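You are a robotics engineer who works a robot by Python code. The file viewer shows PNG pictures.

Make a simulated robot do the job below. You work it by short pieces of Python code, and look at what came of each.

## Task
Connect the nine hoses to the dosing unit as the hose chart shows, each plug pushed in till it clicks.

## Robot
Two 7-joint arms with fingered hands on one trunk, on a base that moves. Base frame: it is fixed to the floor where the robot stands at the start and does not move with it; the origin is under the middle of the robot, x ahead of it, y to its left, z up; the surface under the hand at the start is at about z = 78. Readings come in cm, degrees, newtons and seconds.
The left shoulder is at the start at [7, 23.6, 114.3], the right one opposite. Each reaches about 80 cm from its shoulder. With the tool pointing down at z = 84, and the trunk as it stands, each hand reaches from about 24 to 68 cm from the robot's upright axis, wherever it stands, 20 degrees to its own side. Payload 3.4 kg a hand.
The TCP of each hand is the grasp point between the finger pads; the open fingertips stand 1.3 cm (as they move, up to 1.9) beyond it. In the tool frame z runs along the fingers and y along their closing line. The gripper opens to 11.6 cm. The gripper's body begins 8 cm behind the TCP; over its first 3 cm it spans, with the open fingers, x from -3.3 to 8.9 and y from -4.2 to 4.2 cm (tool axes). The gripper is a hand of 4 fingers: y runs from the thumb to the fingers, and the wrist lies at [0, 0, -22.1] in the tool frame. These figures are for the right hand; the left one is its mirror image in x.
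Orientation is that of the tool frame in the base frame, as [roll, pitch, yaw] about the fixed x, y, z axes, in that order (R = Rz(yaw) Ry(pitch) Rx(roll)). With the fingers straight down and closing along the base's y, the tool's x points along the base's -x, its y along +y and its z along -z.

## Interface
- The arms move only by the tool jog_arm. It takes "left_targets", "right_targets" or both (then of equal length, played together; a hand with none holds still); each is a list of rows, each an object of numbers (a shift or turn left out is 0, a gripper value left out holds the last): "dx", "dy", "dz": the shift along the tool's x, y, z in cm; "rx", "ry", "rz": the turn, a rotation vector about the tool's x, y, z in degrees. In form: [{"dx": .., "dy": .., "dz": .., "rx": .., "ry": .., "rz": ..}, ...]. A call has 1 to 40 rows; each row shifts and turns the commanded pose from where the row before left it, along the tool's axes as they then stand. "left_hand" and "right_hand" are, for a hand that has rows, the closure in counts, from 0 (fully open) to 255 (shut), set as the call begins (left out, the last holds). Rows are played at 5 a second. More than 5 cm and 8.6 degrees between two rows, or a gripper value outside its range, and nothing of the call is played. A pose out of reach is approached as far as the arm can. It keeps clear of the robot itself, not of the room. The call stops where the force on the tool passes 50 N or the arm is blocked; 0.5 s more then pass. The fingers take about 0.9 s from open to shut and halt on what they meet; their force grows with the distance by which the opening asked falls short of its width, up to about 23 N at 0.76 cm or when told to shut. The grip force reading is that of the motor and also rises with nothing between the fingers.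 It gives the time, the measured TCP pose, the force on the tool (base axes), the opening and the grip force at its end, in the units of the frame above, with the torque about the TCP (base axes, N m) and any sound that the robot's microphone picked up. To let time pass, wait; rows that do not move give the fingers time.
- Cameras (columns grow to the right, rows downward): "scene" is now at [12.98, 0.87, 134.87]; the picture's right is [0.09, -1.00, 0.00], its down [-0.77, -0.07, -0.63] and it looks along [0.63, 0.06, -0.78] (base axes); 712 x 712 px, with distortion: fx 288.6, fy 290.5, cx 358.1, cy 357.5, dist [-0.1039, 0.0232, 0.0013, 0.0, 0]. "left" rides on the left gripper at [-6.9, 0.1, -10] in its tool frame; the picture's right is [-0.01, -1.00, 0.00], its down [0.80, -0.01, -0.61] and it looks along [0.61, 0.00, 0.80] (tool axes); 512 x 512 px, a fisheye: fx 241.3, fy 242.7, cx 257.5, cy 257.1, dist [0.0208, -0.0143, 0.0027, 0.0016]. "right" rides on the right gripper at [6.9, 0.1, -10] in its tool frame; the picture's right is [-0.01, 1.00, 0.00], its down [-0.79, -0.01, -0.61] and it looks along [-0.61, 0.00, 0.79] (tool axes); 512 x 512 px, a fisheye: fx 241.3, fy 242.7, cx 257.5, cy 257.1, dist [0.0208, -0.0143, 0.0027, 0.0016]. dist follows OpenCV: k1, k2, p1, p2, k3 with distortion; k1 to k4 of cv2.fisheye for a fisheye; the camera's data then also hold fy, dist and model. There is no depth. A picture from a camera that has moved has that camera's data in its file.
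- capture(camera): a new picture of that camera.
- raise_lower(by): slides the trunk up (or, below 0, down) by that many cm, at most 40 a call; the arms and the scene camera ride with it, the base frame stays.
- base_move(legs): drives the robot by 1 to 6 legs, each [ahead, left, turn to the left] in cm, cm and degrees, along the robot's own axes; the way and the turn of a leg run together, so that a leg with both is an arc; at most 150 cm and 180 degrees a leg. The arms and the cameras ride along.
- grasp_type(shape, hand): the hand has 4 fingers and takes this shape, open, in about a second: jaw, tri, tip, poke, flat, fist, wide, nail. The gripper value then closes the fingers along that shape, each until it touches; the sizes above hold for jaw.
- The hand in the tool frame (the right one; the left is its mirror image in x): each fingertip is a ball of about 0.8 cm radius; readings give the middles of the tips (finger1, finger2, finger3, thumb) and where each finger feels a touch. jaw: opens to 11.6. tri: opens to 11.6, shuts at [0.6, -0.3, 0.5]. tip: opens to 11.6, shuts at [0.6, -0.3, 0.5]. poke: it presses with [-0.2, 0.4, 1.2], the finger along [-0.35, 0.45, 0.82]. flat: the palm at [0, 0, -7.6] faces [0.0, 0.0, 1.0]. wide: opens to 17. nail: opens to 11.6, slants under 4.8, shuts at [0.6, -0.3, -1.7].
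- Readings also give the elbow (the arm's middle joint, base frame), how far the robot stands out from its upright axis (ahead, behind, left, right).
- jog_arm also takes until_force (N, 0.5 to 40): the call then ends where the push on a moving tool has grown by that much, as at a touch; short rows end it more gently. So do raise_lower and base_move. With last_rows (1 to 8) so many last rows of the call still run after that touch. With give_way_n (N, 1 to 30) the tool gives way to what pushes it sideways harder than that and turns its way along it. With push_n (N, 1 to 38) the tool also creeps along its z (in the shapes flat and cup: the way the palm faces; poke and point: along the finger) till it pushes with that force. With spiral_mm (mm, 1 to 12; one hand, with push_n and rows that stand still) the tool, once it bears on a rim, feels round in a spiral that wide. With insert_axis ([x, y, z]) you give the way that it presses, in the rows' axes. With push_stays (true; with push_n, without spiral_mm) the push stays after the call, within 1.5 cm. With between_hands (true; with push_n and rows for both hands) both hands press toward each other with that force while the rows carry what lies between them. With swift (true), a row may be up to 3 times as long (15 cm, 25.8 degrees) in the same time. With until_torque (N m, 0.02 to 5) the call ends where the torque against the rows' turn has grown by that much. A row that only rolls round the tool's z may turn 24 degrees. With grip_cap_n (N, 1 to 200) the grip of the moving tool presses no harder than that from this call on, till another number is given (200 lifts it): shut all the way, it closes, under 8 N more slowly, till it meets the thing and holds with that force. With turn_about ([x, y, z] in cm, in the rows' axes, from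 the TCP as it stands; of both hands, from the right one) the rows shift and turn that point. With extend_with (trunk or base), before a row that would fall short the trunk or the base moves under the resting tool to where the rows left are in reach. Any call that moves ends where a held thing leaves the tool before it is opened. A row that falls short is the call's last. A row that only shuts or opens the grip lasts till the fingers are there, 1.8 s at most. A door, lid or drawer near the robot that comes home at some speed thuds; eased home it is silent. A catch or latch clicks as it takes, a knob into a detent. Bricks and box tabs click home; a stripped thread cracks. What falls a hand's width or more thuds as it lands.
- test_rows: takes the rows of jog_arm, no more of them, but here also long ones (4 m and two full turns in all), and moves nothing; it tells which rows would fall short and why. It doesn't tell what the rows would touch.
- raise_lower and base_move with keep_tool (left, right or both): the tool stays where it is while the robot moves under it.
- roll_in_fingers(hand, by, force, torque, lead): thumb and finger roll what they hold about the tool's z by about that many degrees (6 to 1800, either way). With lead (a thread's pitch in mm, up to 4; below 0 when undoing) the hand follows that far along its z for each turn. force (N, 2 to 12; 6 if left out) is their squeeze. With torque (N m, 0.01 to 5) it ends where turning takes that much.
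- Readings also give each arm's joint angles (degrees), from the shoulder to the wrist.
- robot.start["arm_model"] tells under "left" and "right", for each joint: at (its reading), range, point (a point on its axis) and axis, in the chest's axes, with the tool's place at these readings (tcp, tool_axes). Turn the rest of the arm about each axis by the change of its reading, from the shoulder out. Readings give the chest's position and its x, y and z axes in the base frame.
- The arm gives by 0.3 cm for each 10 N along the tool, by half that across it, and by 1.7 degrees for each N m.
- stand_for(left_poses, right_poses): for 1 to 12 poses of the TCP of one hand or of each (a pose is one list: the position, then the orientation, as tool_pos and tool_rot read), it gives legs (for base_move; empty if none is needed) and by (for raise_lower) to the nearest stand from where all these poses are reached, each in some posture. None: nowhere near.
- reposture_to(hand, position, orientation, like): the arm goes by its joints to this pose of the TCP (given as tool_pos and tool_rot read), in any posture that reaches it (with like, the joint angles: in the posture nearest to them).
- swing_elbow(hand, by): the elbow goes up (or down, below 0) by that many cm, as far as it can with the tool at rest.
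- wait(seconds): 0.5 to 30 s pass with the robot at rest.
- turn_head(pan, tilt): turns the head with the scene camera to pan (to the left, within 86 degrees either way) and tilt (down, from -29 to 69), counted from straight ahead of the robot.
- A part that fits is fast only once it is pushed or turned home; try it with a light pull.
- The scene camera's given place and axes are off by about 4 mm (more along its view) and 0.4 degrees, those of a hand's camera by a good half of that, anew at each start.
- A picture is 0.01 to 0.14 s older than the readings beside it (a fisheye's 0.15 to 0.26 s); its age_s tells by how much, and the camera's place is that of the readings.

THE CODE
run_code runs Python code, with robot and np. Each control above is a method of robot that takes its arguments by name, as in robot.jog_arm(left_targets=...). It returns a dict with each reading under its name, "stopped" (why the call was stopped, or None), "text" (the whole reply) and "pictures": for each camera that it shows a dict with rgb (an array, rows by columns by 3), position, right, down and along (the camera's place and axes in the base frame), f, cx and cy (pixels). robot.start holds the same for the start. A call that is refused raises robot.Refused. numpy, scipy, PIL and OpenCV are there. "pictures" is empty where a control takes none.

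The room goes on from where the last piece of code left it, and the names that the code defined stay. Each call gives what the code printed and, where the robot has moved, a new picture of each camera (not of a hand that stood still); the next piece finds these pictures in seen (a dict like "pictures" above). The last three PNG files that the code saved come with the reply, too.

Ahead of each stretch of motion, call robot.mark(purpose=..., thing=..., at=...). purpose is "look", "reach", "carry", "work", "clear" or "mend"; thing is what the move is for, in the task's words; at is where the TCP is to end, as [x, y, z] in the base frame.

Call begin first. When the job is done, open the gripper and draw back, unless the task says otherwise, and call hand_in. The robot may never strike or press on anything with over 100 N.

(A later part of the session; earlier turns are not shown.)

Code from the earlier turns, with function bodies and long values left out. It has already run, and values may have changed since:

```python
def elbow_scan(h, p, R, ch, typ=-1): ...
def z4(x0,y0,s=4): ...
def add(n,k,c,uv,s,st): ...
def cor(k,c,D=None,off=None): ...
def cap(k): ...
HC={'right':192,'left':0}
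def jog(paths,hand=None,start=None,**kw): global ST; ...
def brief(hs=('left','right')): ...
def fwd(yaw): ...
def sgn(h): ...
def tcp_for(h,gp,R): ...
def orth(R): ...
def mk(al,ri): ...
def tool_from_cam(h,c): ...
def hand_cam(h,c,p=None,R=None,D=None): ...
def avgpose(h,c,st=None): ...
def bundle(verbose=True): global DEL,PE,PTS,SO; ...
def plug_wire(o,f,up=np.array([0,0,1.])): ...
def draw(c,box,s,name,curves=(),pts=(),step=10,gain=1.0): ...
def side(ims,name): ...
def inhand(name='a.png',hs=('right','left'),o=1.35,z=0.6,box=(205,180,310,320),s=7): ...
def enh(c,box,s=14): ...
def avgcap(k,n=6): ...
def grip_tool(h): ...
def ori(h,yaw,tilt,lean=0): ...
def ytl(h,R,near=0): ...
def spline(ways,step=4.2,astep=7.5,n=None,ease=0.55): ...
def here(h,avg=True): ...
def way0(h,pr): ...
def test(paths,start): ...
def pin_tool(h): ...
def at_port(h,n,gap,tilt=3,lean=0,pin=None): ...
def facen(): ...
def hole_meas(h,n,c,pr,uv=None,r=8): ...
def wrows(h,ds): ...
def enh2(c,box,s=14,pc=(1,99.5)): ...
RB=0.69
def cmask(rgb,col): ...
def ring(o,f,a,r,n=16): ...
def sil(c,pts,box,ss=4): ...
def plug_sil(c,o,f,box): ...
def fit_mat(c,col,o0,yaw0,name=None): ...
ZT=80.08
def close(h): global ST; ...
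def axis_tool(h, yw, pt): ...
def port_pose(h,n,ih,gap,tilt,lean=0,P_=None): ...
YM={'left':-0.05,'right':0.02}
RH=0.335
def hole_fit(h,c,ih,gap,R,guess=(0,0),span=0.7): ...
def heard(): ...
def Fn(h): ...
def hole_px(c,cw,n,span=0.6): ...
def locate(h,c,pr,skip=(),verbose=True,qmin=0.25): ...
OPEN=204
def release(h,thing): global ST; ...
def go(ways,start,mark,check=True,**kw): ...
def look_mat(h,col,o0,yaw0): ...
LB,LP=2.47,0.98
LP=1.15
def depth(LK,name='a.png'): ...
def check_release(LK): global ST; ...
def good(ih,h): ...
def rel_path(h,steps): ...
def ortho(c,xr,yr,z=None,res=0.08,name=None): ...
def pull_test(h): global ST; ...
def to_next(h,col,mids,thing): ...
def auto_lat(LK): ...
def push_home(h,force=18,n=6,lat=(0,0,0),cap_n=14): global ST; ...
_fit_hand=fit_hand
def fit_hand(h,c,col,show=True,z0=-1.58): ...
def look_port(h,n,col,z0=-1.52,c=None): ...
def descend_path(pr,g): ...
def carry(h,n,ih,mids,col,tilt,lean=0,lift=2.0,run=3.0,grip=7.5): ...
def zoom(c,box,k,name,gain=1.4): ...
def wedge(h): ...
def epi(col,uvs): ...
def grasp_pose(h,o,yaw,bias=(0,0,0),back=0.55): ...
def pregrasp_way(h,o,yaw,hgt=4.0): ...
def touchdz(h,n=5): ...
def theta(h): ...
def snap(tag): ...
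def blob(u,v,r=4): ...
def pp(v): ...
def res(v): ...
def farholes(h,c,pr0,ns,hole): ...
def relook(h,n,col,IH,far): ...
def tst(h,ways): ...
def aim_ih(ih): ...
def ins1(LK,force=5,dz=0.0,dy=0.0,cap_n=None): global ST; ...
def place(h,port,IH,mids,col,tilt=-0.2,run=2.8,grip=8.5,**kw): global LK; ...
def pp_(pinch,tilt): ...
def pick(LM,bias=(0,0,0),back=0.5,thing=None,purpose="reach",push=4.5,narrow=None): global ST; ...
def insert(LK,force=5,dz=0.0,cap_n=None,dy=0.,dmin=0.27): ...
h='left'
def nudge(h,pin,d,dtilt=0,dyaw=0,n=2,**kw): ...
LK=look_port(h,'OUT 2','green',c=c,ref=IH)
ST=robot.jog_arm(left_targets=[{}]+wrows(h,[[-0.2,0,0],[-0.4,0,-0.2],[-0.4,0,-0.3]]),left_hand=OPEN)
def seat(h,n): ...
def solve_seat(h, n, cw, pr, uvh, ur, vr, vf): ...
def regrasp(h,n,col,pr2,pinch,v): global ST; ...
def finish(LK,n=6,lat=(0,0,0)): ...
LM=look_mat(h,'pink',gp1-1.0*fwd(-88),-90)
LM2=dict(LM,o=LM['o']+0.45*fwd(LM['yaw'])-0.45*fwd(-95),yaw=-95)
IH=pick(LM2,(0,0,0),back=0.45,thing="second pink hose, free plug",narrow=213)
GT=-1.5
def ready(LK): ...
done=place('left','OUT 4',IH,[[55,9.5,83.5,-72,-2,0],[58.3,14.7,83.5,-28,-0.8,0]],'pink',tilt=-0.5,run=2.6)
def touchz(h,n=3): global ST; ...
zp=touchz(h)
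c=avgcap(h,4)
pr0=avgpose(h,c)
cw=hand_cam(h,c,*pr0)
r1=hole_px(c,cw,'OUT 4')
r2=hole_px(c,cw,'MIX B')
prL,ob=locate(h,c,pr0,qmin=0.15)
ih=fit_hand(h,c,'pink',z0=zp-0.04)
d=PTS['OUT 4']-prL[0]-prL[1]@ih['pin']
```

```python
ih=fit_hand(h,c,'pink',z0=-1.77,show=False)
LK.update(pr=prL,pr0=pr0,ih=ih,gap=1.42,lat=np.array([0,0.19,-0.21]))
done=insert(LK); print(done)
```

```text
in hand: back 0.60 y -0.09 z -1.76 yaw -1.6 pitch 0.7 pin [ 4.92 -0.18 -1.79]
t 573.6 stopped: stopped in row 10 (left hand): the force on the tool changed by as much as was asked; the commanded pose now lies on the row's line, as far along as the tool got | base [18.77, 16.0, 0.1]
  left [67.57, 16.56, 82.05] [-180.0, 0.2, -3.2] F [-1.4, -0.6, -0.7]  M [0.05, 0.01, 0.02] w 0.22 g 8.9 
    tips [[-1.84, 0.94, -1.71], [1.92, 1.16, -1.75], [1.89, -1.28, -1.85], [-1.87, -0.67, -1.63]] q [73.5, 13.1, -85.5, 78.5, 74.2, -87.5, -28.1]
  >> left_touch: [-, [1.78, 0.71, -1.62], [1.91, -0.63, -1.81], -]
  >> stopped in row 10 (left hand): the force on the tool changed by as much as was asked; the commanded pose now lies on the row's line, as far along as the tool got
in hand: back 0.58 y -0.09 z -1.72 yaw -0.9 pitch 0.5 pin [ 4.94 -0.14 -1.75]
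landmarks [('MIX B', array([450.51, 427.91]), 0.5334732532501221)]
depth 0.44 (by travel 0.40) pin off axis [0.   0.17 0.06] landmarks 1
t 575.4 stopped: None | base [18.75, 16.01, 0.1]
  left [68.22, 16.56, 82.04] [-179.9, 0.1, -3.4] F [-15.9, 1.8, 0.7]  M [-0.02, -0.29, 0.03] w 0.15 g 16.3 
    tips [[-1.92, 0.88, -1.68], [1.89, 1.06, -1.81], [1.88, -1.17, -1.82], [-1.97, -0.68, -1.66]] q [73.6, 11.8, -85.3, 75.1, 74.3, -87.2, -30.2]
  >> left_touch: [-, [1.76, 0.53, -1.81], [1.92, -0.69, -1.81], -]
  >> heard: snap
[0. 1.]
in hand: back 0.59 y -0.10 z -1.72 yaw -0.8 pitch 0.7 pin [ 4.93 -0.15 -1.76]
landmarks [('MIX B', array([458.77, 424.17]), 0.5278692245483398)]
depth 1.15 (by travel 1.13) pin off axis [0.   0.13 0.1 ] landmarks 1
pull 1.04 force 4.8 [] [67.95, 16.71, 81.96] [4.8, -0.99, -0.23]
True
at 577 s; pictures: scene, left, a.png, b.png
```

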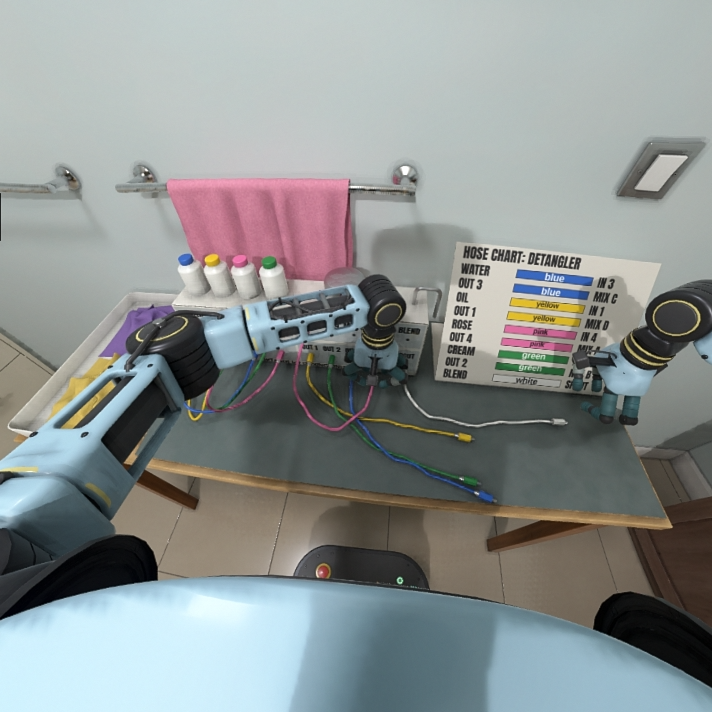

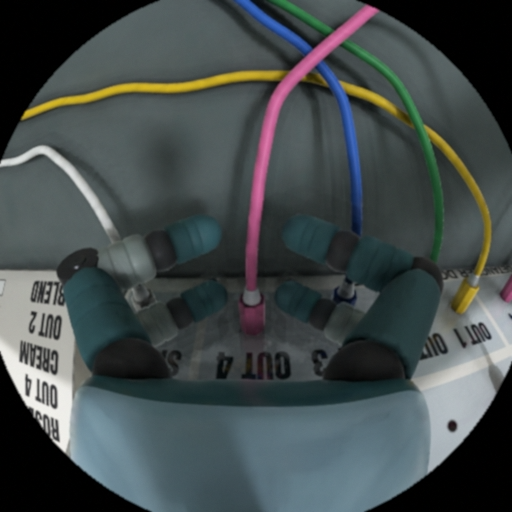

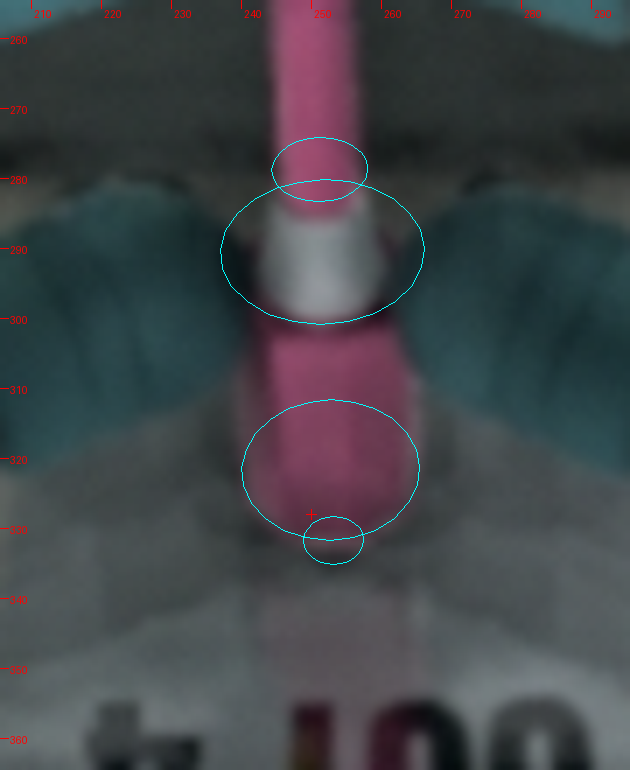

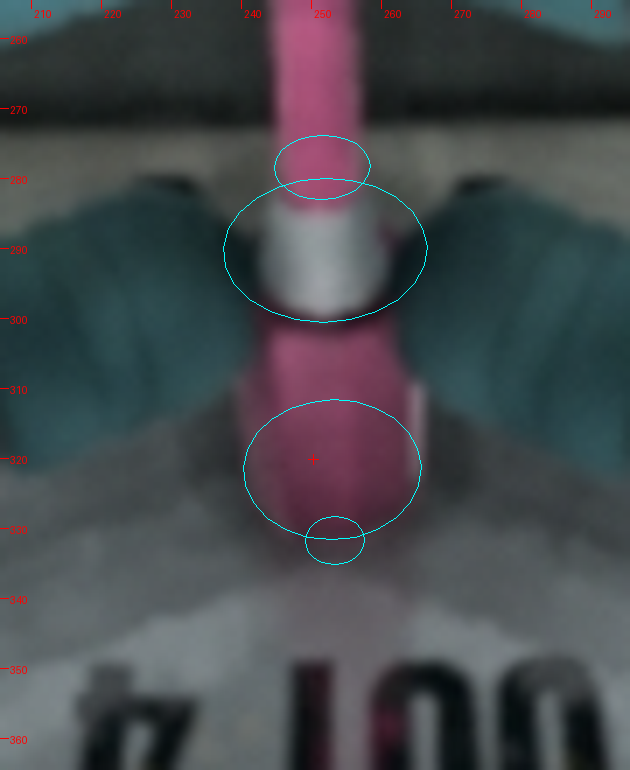

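```python
import inspect
names=[k for k,v in globals().items() if callable(v) and getattr(v,'__module__',None) in (None,'__main__','builtins',globals().get('__name__')) and hasattr(v,'__code__')]
import dis
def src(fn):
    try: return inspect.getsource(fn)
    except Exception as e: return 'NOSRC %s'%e
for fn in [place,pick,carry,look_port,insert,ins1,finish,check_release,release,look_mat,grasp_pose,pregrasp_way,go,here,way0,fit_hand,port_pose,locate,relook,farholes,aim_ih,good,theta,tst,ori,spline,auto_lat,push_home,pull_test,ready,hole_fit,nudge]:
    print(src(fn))
```

```text
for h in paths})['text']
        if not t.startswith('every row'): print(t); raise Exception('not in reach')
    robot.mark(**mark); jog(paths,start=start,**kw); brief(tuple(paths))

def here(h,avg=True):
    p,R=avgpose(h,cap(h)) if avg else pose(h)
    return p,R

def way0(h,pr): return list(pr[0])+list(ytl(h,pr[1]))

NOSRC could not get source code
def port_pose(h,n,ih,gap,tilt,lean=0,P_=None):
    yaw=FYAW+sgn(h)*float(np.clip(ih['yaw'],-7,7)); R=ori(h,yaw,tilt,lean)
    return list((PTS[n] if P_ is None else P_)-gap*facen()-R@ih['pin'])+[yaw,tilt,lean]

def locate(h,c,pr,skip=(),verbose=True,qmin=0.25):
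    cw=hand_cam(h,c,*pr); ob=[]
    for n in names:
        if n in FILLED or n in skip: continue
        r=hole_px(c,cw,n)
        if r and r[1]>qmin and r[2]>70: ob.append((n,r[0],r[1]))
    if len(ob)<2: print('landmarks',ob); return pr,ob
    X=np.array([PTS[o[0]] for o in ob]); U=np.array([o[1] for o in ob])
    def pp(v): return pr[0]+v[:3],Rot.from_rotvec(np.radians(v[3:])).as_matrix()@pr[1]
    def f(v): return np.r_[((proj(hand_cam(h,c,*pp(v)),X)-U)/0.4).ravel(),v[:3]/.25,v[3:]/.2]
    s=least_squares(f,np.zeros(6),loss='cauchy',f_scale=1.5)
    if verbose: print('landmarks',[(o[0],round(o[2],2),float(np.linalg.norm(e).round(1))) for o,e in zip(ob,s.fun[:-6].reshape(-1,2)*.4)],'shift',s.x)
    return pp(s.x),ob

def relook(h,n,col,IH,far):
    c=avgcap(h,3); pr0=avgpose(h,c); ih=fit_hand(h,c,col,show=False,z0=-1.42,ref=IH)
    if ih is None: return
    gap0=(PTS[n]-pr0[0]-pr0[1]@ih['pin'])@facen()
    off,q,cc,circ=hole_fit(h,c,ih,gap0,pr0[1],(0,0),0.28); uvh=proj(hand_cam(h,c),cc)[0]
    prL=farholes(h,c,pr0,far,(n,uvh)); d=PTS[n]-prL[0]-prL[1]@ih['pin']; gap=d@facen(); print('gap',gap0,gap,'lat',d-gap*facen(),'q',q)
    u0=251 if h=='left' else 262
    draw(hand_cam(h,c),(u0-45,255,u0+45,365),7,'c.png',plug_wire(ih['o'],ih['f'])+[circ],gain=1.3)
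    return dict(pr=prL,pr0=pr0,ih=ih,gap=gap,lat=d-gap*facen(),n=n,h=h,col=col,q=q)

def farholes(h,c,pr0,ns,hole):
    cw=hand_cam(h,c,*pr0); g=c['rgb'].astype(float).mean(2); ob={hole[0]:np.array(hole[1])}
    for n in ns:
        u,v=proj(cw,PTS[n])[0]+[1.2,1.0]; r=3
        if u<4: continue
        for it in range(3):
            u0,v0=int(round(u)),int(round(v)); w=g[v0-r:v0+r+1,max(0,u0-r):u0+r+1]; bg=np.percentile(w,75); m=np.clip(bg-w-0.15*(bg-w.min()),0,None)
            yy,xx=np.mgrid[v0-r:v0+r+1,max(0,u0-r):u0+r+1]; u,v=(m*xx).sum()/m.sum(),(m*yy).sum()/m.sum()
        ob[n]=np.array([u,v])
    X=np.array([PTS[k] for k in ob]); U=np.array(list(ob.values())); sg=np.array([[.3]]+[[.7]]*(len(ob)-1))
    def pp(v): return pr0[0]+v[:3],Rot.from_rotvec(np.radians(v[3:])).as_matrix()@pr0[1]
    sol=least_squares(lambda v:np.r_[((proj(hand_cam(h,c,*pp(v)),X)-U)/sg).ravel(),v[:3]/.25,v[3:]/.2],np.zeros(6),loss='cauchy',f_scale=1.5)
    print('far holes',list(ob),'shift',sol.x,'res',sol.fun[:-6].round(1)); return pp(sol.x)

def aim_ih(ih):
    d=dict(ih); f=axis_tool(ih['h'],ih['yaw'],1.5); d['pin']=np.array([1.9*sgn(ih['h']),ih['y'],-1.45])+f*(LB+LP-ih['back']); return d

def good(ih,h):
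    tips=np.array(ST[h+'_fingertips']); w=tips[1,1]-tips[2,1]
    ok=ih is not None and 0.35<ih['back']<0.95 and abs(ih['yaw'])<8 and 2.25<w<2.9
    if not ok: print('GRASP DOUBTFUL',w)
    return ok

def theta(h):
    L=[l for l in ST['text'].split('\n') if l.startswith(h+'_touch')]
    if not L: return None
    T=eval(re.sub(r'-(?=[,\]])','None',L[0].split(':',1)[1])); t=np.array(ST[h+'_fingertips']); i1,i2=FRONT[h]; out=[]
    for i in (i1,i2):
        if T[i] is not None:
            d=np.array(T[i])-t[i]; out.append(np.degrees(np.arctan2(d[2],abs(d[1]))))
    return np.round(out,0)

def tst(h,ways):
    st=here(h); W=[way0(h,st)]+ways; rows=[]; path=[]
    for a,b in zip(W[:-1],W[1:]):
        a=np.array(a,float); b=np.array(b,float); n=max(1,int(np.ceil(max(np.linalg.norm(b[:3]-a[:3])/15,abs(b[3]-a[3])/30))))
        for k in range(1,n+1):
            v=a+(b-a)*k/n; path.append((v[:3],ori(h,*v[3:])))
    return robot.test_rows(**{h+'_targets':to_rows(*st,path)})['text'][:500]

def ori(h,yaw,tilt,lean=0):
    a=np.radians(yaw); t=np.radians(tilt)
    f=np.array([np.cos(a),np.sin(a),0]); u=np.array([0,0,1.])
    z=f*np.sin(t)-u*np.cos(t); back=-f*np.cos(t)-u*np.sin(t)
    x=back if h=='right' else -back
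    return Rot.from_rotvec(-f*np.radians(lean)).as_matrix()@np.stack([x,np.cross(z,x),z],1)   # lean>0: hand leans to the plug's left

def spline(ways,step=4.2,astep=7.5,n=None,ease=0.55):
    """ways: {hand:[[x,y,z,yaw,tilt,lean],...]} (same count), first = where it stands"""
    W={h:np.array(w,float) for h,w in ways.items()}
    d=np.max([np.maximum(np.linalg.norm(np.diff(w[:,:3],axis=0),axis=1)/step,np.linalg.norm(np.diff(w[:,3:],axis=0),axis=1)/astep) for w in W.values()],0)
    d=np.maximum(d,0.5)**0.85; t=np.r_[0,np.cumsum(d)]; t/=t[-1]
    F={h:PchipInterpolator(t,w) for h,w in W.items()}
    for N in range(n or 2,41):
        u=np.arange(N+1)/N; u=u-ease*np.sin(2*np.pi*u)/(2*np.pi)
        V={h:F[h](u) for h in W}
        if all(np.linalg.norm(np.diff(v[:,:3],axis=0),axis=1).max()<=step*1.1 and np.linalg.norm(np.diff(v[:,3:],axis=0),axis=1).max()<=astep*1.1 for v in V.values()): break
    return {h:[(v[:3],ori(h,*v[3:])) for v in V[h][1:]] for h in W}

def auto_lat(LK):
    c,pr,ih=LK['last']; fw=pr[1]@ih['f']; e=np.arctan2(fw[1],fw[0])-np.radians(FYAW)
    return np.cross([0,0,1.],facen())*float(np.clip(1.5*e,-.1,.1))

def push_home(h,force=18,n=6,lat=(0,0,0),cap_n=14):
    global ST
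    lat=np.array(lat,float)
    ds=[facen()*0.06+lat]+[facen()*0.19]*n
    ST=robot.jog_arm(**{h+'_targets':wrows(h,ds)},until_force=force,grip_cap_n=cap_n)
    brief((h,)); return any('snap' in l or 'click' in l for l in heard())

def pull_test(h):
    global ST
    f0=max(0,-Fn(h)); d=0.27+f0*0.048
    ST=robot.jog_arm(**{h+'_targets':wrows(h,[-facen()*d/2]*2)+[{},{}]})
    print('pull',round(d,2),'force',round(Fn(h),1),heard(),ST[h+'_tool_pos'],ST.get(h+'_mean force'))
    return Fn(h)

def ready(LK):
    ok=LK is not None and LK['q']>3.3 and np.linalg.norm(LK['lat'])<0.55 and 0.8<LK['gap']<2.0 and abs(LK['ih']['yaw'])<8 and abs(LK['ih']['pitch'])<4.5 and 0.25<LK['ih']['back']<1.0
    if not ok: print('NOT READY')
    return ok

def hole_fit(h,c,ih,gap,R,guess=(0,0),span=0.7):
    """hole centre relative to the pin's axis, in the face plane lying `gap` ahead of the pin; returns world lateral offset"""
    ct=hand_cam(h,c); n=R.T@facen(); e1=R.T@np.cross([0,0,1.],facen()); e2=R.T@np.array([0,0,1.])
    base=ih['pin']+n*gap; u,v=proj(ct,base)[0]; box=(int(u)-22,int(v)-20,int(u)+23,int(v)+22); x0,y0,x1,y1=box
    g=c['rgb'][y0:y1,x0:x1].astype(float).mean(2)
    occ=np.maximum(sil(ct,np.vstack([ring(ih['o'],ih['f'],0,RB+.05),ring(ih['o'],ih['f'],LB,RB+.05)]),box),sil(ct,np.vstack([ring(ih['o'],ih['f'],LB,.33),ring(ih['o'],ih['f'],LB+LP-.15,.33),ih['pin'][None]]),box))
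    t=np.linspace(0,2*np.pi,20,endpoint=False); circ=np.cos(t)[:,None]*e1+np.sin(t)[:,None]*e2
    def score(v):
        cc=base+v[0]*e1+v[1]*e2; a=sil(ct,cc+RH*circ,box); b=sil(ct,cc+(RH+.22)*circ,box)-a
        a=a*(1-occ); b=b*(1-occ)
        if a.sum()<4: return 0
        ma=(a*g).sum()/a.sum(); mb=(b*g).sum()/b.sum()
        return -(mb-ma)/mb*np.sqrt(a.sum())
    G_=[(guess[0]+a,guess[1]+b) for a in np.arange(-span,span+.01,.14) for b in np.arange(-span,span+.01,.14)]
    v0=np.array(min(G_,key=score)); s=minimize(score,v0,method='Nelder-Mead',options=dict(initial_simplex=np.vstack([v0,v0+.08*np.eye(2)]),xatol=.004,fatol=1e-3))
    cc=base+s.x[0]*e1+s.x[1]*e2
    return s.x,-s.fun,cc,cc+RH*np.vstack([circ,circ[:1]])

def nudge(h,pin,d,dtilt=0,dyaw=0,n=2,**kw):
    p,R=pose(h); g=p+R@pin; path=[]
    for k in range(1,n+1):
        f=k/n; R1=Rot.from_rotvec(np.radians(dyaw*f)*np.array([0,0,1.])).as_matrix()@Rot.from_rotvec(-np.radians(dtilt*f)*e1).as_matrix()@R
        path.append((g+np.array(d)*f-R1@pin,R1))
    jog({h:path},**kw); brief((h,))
at 577 s; pictures: none, as the robot has not moved
```

```python
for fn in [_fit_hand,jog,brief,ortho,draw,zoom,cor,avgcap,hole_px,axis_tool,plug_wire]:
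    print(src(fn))
c=cor('scene',avgcap('scene',5))
ortho(c,(42,74),(-36,40),res=0.07,name='a.png')
from PIL import Image
Image.fromarray(c['rgb']).resize((1424,1424),Image.LANCZOS).save('b.png')
print(LB,LP,RB,RH)
```

```text
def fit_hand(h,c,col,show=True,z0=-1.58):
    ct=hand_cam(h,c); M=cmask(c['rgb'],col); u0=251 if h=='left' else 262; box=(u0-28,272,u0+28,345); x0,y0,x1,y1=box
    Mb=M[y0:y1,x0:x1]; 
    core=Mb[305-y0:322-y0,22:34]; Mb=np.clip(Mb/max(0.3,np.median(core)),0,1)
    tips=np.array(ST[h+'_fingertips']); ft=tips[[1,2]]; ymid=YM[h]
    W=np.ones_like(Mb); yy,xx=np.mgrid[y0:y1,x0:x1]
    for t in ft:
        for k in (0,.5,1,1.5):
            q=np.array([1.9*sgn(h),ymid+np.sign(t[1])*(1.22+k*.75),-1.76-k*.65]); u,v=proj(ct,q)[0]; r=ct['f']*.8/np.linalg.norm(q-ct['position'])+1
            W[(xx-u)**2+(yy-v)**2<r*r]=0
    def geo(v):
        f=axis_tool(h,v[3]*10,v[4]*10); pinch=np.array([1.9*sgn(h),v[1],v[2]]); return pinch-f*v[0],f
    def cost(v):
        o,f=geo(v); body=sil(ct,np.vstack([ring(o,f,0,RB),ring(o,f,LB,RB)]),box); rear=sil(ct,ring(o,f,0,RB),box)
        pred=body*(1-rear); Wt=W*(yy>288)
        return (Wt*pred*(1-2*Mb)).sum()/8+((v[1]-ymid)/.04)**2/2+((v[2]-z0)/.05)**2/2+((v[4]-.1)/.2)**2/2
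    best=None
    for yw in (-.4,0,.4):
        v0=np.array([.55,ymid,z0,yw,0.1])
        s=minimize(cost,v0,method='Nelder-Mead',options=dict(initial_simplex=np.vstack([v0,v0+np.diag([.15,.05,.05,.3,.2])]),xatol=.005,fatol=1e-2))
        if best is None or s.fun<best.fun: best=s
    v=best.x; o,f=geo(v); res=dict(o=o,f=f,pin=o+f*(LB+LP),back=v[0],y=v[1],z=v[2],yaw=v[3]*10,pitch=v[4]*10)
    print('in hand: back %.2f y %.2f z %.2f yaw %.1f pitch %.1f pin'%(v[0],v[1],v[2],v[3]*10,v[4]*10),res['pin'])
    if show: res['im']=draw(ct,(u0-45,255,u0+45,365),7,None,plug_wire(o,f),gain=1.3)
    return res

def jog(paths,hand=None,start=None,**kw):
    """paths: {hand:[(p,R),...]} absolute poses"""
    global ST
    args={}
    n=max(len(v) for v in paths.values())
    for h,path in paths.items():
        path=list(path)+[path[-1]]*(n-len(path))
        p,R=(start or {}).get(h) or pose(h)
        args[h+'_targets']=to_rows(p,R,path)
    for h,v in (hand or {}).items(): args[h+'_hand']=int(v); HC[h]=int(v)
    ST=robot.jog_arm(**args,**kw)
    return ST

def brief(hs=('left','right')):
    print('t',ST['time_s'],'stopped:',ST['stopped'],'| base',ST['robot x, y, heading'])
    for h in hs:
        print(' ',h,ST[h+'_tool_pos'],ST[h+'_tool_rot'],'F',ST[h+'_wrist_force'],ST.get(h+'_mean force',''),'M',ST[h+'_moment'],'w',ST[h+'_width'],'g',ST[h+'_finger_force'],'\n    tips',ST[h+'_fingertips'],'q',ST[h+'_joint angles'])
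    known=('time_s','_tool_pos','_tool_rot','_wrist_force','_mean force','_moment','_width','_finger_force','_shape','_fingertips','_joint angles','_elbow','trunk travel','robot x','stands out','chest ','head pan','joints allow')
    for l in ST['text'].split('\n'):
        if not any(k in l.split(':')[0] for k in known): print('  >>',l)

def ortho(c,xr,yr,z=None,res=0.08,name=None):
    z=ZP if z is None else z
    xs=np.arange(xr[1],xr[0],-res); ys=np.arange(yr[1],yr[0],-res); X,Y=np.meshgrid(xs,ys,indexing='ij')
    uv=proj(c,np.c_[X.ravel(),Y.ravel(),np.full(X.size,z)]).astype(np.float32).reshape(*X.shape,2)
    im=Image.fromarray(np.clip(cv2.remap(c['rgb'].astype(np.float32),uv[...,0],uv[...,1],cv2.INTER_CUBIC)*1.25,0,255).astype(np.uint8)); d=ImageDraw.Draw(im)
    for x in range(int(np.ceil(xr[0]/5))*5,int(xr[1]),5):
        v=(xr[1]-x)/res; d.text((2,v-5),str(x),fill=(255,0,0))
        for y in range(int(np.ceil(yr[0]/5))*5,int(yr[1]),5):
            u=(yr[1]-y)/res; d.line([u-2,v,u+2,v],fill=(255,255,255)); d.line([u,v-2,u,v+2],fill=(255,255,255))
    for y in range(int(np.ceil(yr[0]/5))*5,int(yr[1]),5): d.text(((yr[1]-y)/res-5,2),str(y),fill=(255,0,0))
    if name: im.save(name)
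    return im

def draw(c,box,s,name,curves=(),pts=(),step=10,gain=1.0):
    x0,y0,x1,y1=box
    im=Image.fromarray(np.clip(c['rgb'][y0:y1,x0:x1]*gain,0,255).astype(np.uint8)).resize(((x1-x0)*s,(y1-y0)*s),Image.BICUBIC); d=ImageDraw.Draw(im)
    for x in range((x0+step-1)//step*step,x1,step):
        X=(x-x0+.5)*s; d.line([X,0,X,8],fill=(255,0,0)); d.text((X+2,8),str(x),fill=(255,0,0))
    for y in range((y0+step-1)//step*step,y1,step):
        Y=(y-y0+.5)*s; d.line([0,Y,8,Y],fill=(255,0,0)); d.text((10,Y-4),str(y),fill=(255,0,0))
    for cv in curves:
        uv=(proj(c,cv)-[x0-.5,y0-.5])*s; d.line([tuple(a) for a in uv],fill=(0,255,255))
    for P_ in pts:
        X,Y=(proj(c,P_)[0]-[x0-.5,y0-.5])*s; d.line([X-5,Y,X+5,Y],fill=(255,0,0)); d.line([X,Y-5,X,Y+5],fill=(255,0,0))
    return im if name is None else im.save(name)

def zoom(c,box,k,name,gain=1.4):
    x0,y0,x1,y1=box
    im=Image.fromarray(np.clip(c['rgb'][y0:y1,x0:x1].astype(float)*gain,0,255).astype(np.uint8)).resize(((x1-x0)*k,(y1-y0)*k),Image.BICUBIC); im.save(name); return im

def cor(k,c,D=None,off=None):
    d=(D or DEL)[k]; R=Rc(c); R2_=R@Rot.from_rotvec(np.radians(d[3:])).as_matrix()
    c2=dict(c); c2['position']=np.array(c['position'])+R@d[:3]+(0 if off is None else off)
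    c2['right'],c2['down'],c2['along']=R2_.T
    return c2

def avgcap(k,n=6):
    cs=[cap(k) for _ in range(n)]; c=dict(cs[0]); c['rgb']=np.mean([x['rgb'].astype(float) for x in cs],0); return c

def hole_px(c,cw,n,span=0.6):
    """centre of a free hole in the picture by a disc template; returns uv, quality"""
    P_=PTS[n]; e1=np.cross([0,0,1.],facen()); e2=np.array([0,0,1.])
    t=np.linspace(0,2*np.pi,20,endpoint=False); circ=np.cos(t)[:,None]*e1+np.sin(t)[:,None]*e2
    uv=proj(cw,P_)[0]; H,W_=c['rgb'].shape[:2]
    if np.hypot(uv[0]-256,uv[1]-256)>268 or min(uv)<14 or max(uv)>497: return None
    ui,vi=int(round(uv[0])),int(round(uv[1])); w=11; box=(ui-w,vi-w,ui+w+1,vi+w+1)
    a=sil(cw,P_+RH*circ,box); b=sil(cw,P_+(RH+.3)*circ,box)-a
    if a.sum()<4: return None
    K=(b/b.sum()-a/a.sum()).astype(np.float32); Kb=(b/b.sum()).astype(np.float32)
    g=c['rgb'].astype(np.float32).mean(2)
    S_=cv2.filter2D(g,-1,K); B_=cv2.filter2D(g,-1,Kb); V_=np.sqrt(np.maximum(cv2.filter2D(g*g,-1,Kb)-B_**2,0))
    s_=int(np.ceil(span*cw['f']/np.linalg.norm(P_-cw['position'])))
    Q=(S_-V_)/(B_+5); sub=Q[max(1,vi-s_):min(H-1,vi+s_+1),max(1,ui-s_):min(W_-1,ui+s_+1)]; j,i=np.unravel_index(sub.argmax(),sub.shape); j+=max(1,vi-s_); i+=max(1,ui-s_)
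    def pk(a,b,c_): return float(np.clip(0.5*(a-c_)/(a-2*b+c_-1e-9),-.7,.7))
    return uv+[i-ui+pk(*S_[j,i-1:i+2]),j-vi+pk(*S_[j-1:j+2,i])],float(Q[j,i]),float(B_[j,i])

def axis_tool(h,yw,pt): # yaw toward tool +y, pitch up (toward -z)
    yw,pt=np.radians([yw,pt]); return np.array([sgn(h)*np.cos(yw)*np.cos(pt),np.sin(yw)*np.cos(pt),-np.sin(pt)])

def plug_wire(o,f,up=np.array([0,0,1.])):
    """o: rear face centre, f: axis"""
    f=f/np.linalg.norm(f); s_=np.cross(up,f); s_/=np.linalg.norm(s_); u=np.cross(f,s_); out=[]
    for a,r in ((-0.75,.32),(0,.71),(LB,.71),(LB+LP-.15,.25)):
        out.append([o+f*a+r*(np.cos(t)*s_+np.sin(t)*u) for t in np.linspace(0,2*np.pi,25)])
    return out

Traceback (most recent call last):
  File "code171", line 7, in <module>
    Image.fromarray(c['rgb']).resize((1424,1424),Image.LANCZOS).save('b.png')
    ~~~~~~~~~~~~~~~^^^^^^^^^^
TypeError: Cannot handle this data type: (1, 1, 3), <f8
at 577 s; pictures: a.png
```

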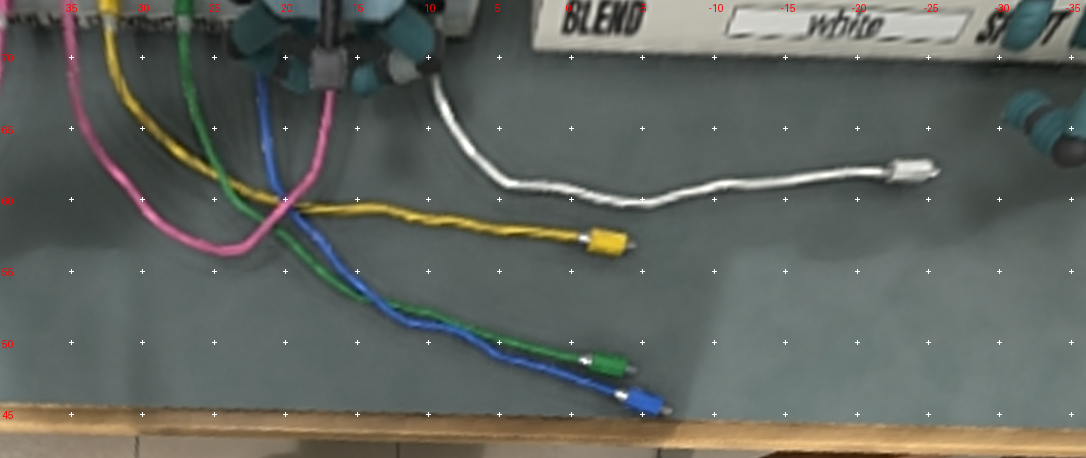

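```python
zoom(c,(0,0,712,712),2,'a.png',gain=1.15)
cr=avgcap('right',3); zoom(cr,(0,0,512,512),2,'b.png',gain=1.2)
cl=avgcap('left',3); zoom(cl,(0,0,512,512),2,'c.png',gain=1.2)
print(LB,LP,RB,RH,YM,OPEN,HC,ZT,GT)
brief()
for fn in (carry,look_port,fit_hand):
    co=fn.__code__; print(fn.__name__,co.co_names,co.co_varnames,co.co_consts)
```

```text
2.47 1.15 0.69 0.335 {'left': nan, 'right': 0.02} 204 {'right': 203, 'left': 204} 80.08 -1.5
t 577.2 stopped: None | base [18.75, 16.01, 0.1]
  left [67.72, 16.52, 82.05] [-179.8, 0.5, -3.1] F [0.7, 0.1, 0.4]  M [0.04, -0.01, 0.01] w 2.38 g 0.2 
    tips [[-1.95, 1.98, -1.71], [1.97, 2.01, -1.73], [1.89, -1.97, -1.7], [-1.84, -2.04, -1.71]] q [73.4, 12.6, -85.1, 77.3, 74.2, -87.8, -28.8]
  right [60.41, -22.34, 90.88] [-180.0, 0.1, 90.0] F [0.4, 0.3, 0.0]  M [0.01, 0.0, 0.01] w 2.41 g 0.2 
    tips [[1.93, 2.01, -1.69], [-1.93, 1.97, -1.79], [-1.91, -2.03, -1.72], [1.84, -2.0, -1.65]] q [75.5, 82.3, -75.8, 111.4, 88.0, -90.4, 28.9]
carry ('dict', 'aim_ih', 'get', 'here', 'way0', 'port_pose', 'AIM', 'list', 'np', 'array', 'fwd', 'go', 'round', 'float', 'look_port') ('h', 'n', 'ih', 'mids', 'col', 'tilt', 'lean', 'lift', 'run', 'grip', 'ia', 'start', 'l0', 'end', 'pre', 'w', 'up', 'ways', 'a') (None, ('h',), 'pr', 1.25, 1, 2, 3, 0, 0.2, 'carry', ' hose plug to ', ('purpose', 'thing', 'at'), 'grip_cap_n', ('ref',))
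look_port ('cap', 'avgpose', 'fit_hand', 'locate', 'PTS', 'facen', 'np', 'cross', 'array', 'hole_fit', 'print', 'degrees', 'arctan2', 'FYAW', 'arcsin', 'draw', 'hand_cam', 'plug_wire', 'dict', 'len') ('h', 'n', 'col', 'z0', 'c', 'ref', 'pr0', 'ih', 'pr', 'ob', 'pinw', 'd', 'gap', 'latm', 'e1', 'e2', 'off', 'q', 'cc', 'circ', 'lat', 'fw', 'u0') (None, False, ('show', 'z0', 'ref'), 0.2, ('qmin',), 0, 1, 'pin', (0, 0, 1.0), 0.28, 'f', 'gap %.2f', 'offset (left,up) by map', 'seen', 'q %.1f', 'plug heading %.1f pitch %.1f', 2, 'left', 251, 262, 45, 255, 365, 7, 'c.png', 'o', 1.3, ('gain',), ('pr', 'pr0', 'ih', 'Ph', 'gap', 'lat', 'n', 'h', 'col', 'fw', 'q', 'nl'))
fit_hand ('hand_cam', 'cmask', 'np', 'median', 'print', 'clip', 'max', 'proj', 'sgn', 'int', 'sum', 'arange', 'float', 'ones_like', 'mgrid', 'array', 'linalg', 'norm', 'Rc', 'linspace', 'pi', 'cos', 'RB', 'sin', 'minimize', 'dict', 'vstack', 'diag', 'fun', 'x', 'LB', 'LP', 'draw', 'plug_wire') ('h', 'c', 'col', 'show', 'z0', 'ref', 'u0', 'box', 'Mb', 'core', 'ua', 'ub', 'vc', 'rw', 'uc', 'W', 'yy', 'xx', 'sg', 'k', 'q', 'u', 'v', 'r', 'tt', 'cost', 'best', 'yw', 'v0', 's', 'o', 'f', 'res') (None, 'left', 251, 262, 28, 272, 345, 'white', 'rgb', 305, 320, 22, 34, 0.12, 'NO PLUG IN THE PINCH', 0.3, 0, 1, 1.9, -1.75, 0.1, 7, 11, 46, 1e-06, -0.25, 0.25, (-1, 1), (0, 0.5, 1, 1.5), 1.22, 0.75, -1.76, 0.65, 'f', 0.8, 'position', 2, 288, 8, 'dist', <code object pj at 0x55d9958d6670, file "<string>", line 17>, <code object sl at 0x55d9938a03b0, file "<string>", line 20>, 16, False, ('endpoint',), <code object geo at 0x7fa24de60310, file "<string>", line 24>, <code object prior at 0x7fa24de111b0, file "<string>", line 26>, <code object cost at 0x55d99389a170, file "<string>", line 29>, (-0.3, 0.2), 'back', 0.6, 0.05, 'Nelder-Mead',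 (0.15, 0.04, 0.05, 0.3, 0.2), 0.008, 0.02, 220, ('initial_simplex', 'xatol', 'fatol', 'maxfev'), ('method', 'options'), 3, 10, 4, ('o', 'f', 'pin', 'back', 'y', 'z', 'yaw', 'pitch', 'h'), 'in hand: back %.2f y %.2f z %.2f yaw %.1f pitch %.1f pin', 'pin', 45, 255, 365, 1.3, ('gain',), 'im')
at 577 s; pictures: a.png, b.png, c.png
```

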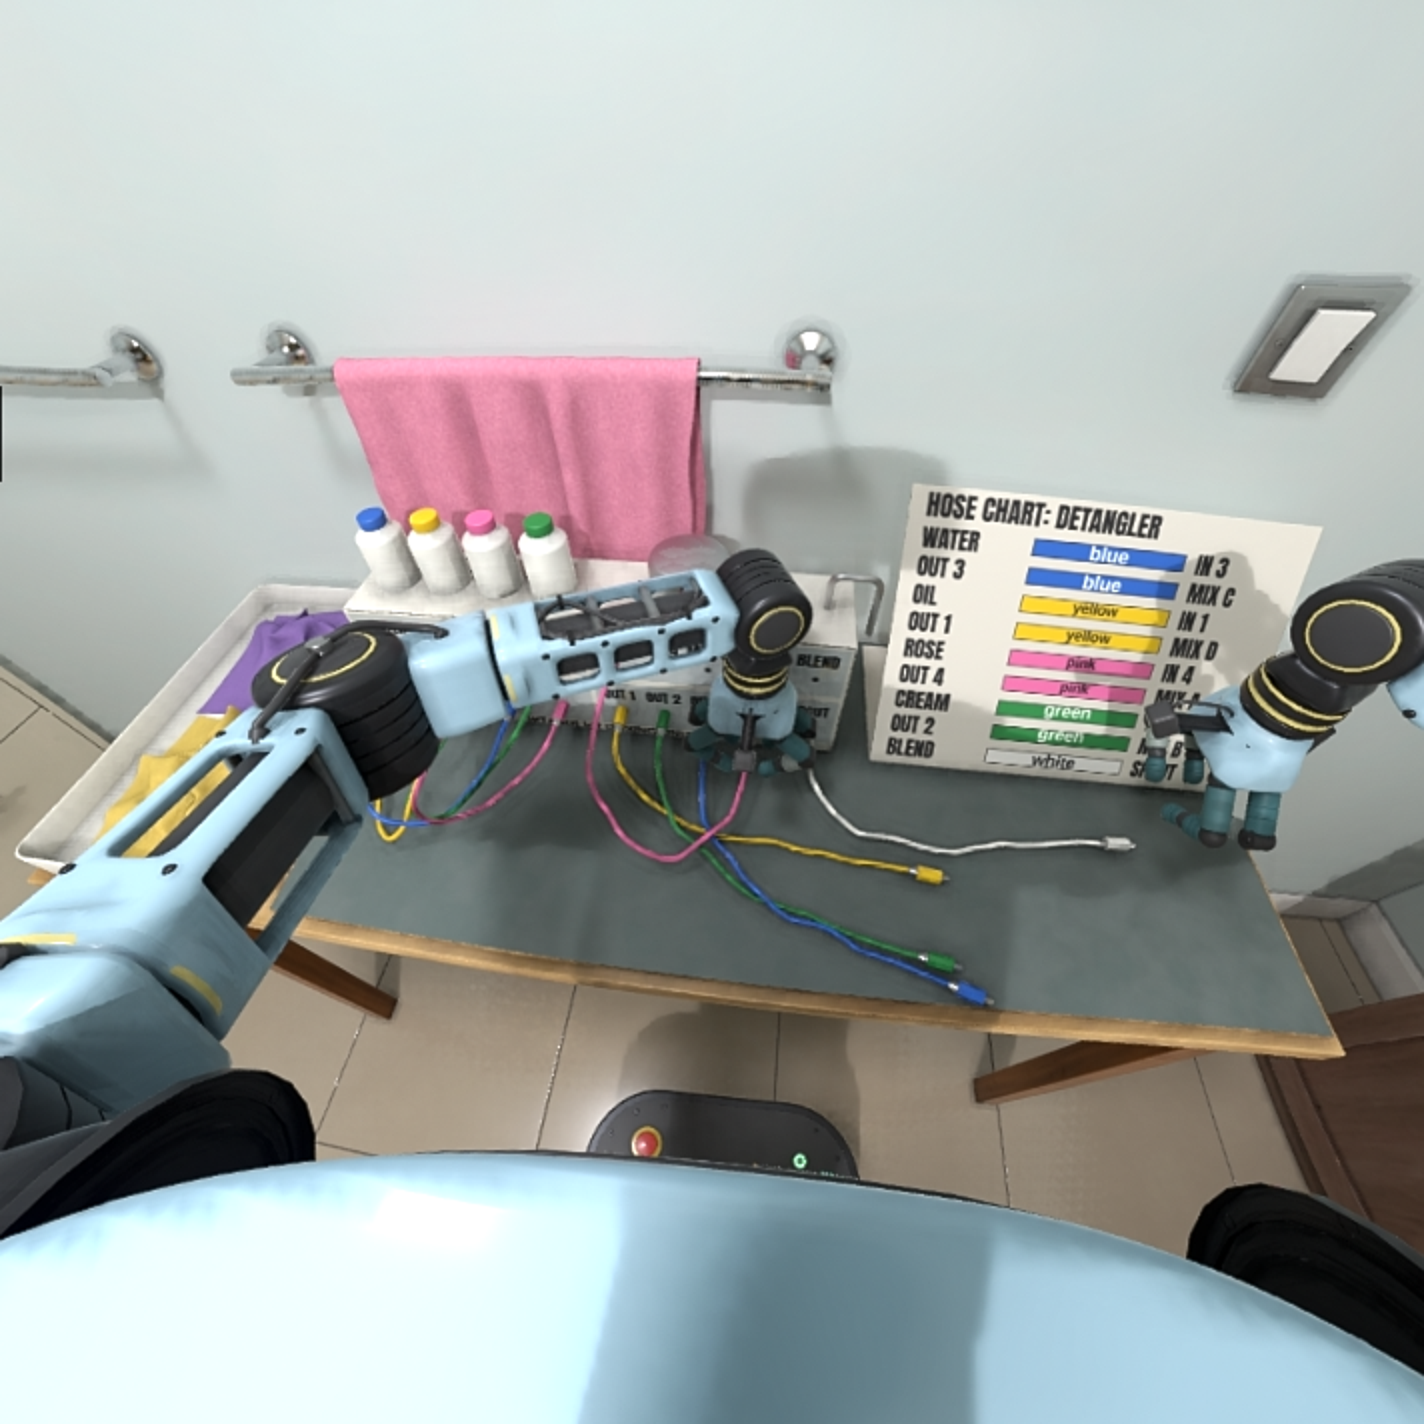

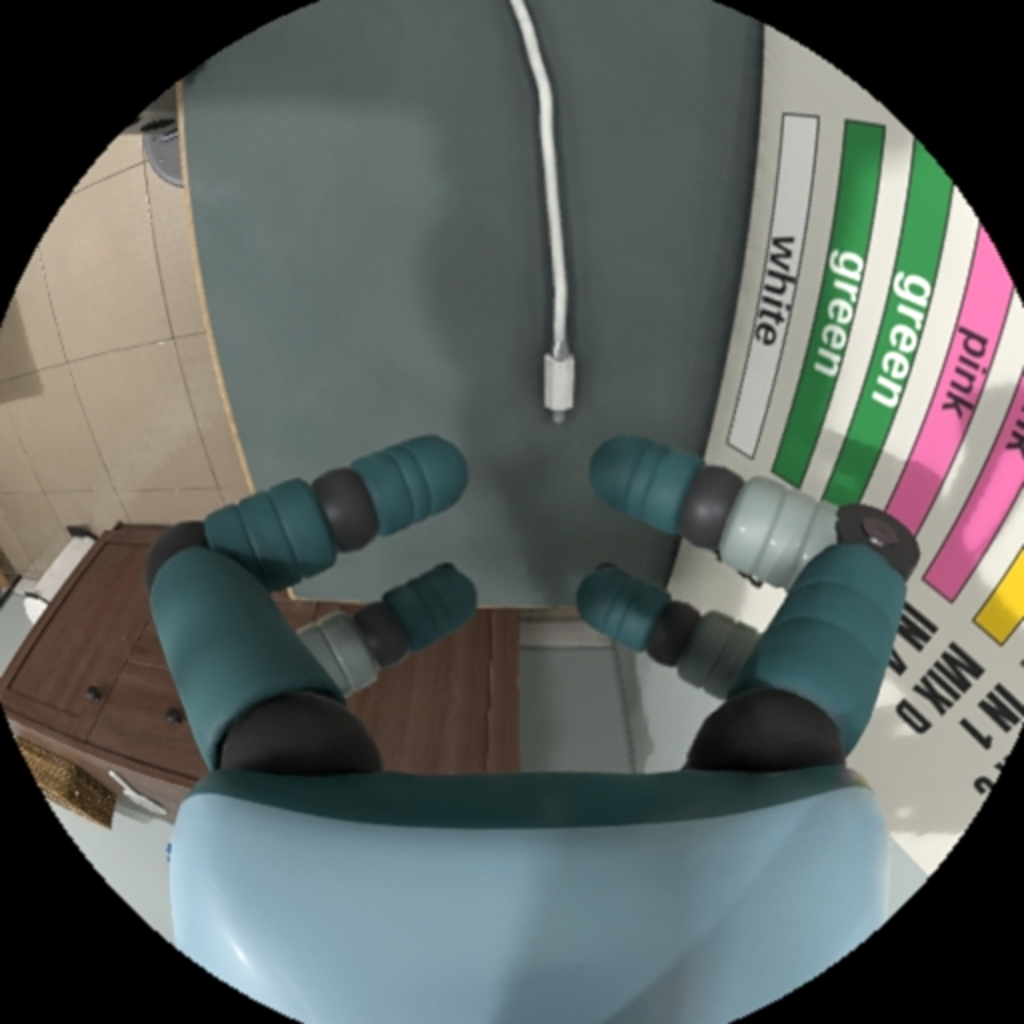

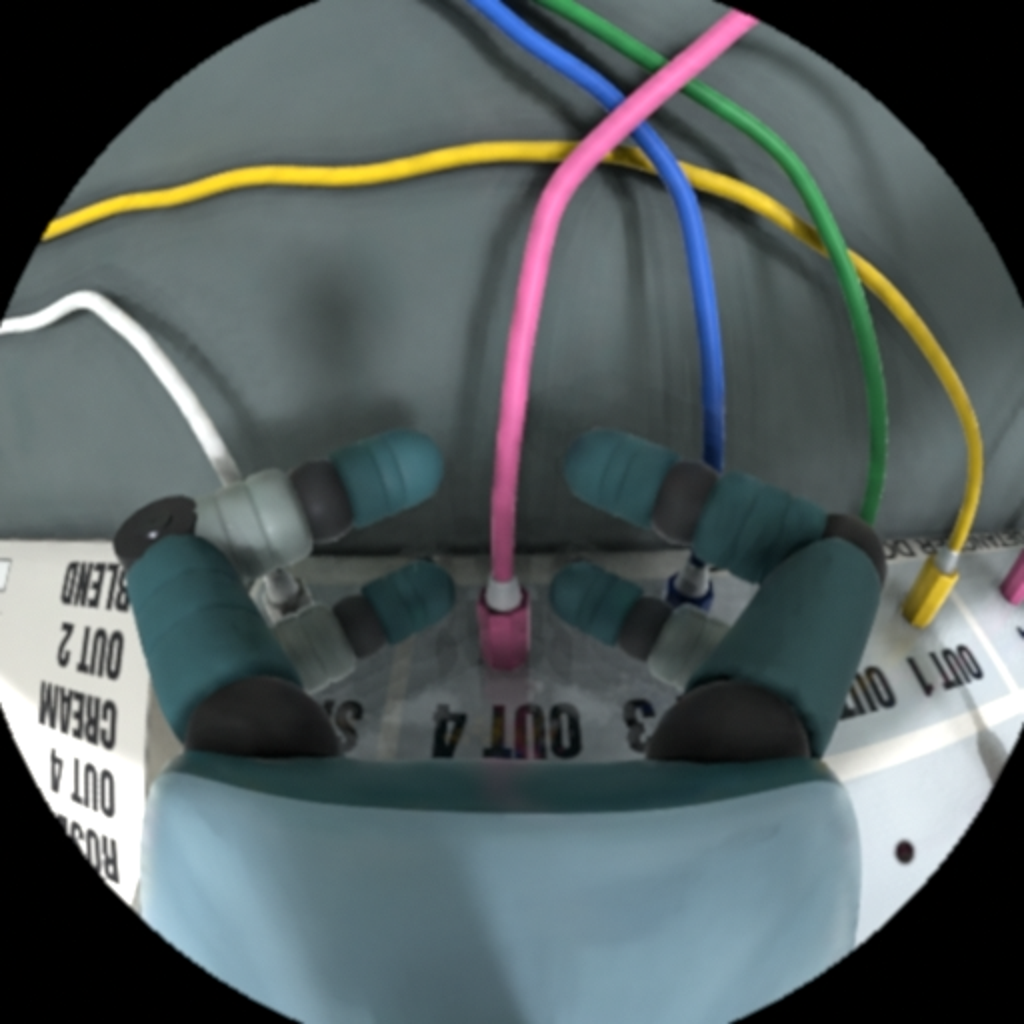

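```python
cs=cor('scene',avgcap('scene',8))
ortho(cs,(41,64),(-12,18),res=0.028,name='a.png')
for col,o0,y0 in (('green',(48.7,-1.4),-100),('blue',(46.2,-3.9),-110),('yellow',(57.3,-1.2),-98)):
    print(col,fit_mat(cs,col,o0,y0))
h='left'
print(tst(h,[[67.2,16.5,85.5,-3,0,0],[63,14,89.5,-20,0,0],[55,6,89,-65,0,0],pregrasp_way(h,(48.7,-1.4),-100,4),pregrasp_way(h,(48.7,-1.4),-100,0),pregrasp_way(h,(52.7,-2),-95,0),pregrasp_way(h,(46.2,-3.9),-110,0),[48,5,90,-80,0,0],[54,18,95,-20,0,10],[64,21.3,90,-1,0,20],[67.9,21.3,89.8,-1,0,20]]))
print(pregrasp_way(h,(48.7,-1.4),-100,0))
```

```text
green (array([48.75, -1.21, 80.09]), np.float64(-102.0674867342121), np.float64(-4.075840969235842))
blue (array([46.35, -3.73, 80.09]), np.float64(-109.81626822312855), np.float64(-4.678427209992295))
yellow (array([57.26, -1.13, 80.09]), np.float64(-100.192920577227), np.float64(-3.724816816601935))
every row is in reach
left fingertips at the last pose, as now bent (base frame): [[65.9, 20.1, 92.1], [69.7, 20.0, 92.1], [69.8, 23.7, 90.8], [66.0, 23.8, 90.8]]
[np.float64(48.942130377069994), np.float64(-0.026810394545781158), np.float64(78.410325602827), -100, -1.5, 0]
at 577 s; pictures: scene, a.png
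```

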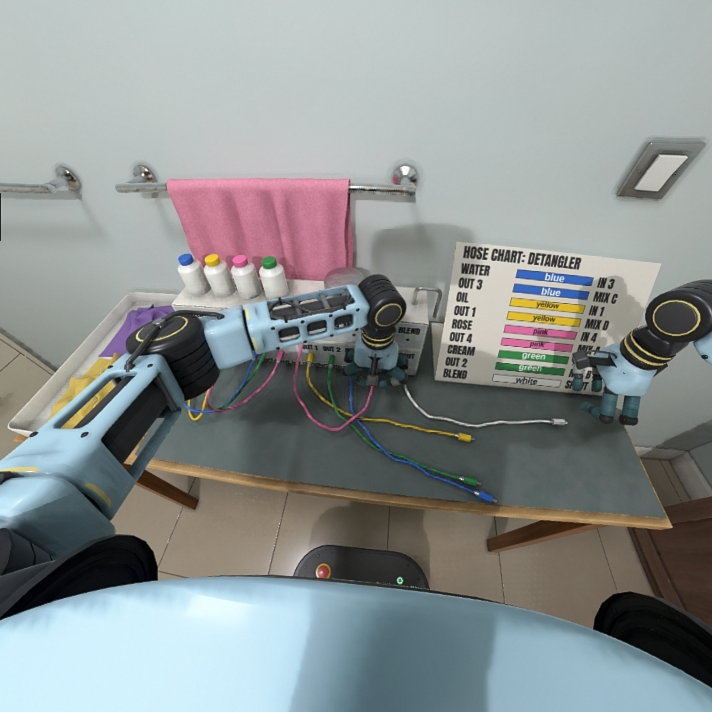

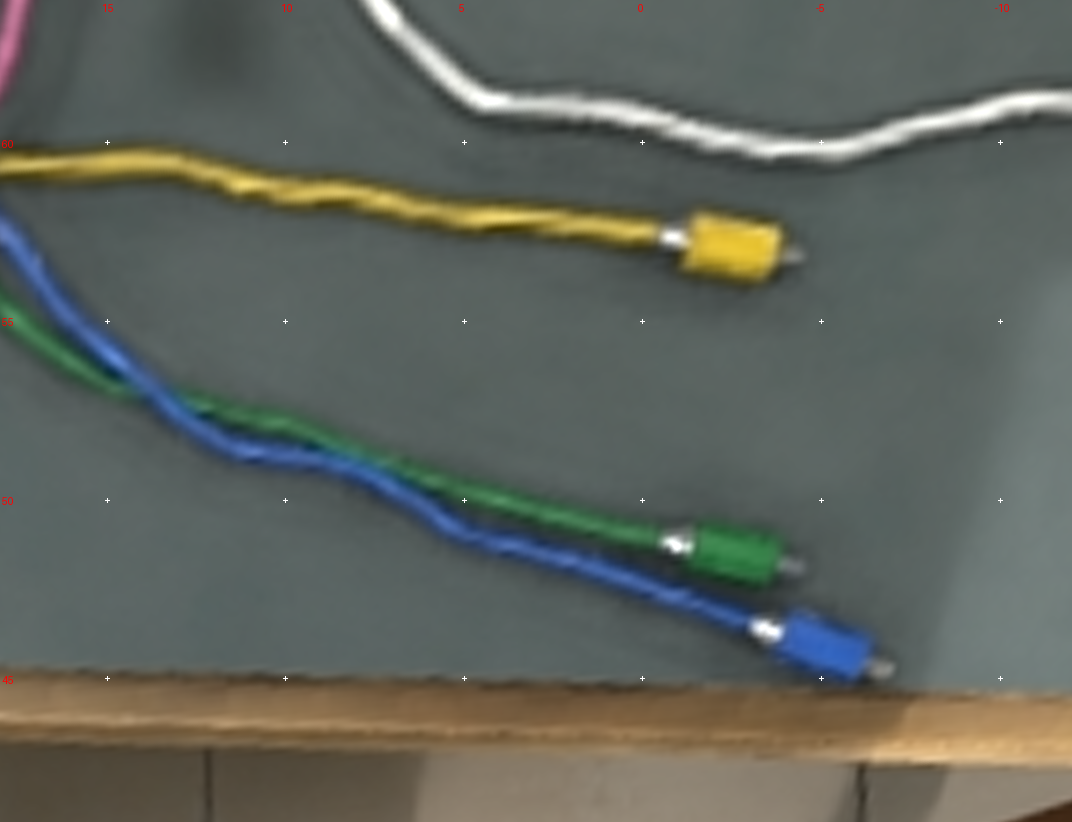

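```python
h='left'
start={h:here(h)}; l0=way0(h,start[h])
og,yg=(48.75,-1.21),-102
w=pregrasp_way(h,og,yg,4.5)
go({h:[l0,[l0[0]-0.3,l0[1],85.3,-3,0,0],[63.5,13.5,89.5,-22,0,0],[54.5,5.5,88.5,-70,-1,0],w]},start,dict(purpose='reach',thing='green hose plug (lies against the blue one)',at=np.round(pregrasp_way(h,og,yg,0.7)[:3],1).tolist()))
LM=look_mat(h,'green',og,yg)
LMb=look_mat(h,'blue',(46.35,-3.73),-110)
c=avgcap(h,3); cw=hand_cam(h,c,*LM['pr'])
ortho(cw,(42,58),(-10,10),res=0.02,name='b.png')
```

```text
t 582.1 stopped: None | base [18.77, 16.0, 0.1]
  left [49.04, 0.21, 83.11] [179.9, 1.6, -101.7] F [0.4, 0.7, 0.6]  M [0.01, -0.01, 0.0] w 2.38 g 0.0 
    tips [[-1.91, 1.92, -1.83], [1.97, 2.01, -1.73], [1.89, -1.97, -1.7], [-1.84, -2.04, -1.71]] q [76.0, -14.3, -95.0, 83.9, 76.5, -88.6, -92.6]
plug [48.77 -1.11 80.09] -102.2 score -2.54 vs expected [0.02 0.1 ]
plug [46.45 -3.57 80.09] -108.5 score -0.51 vs expected [0.1  0.16]
at 582 s; pictures: scene, left, a.png, b.png
```

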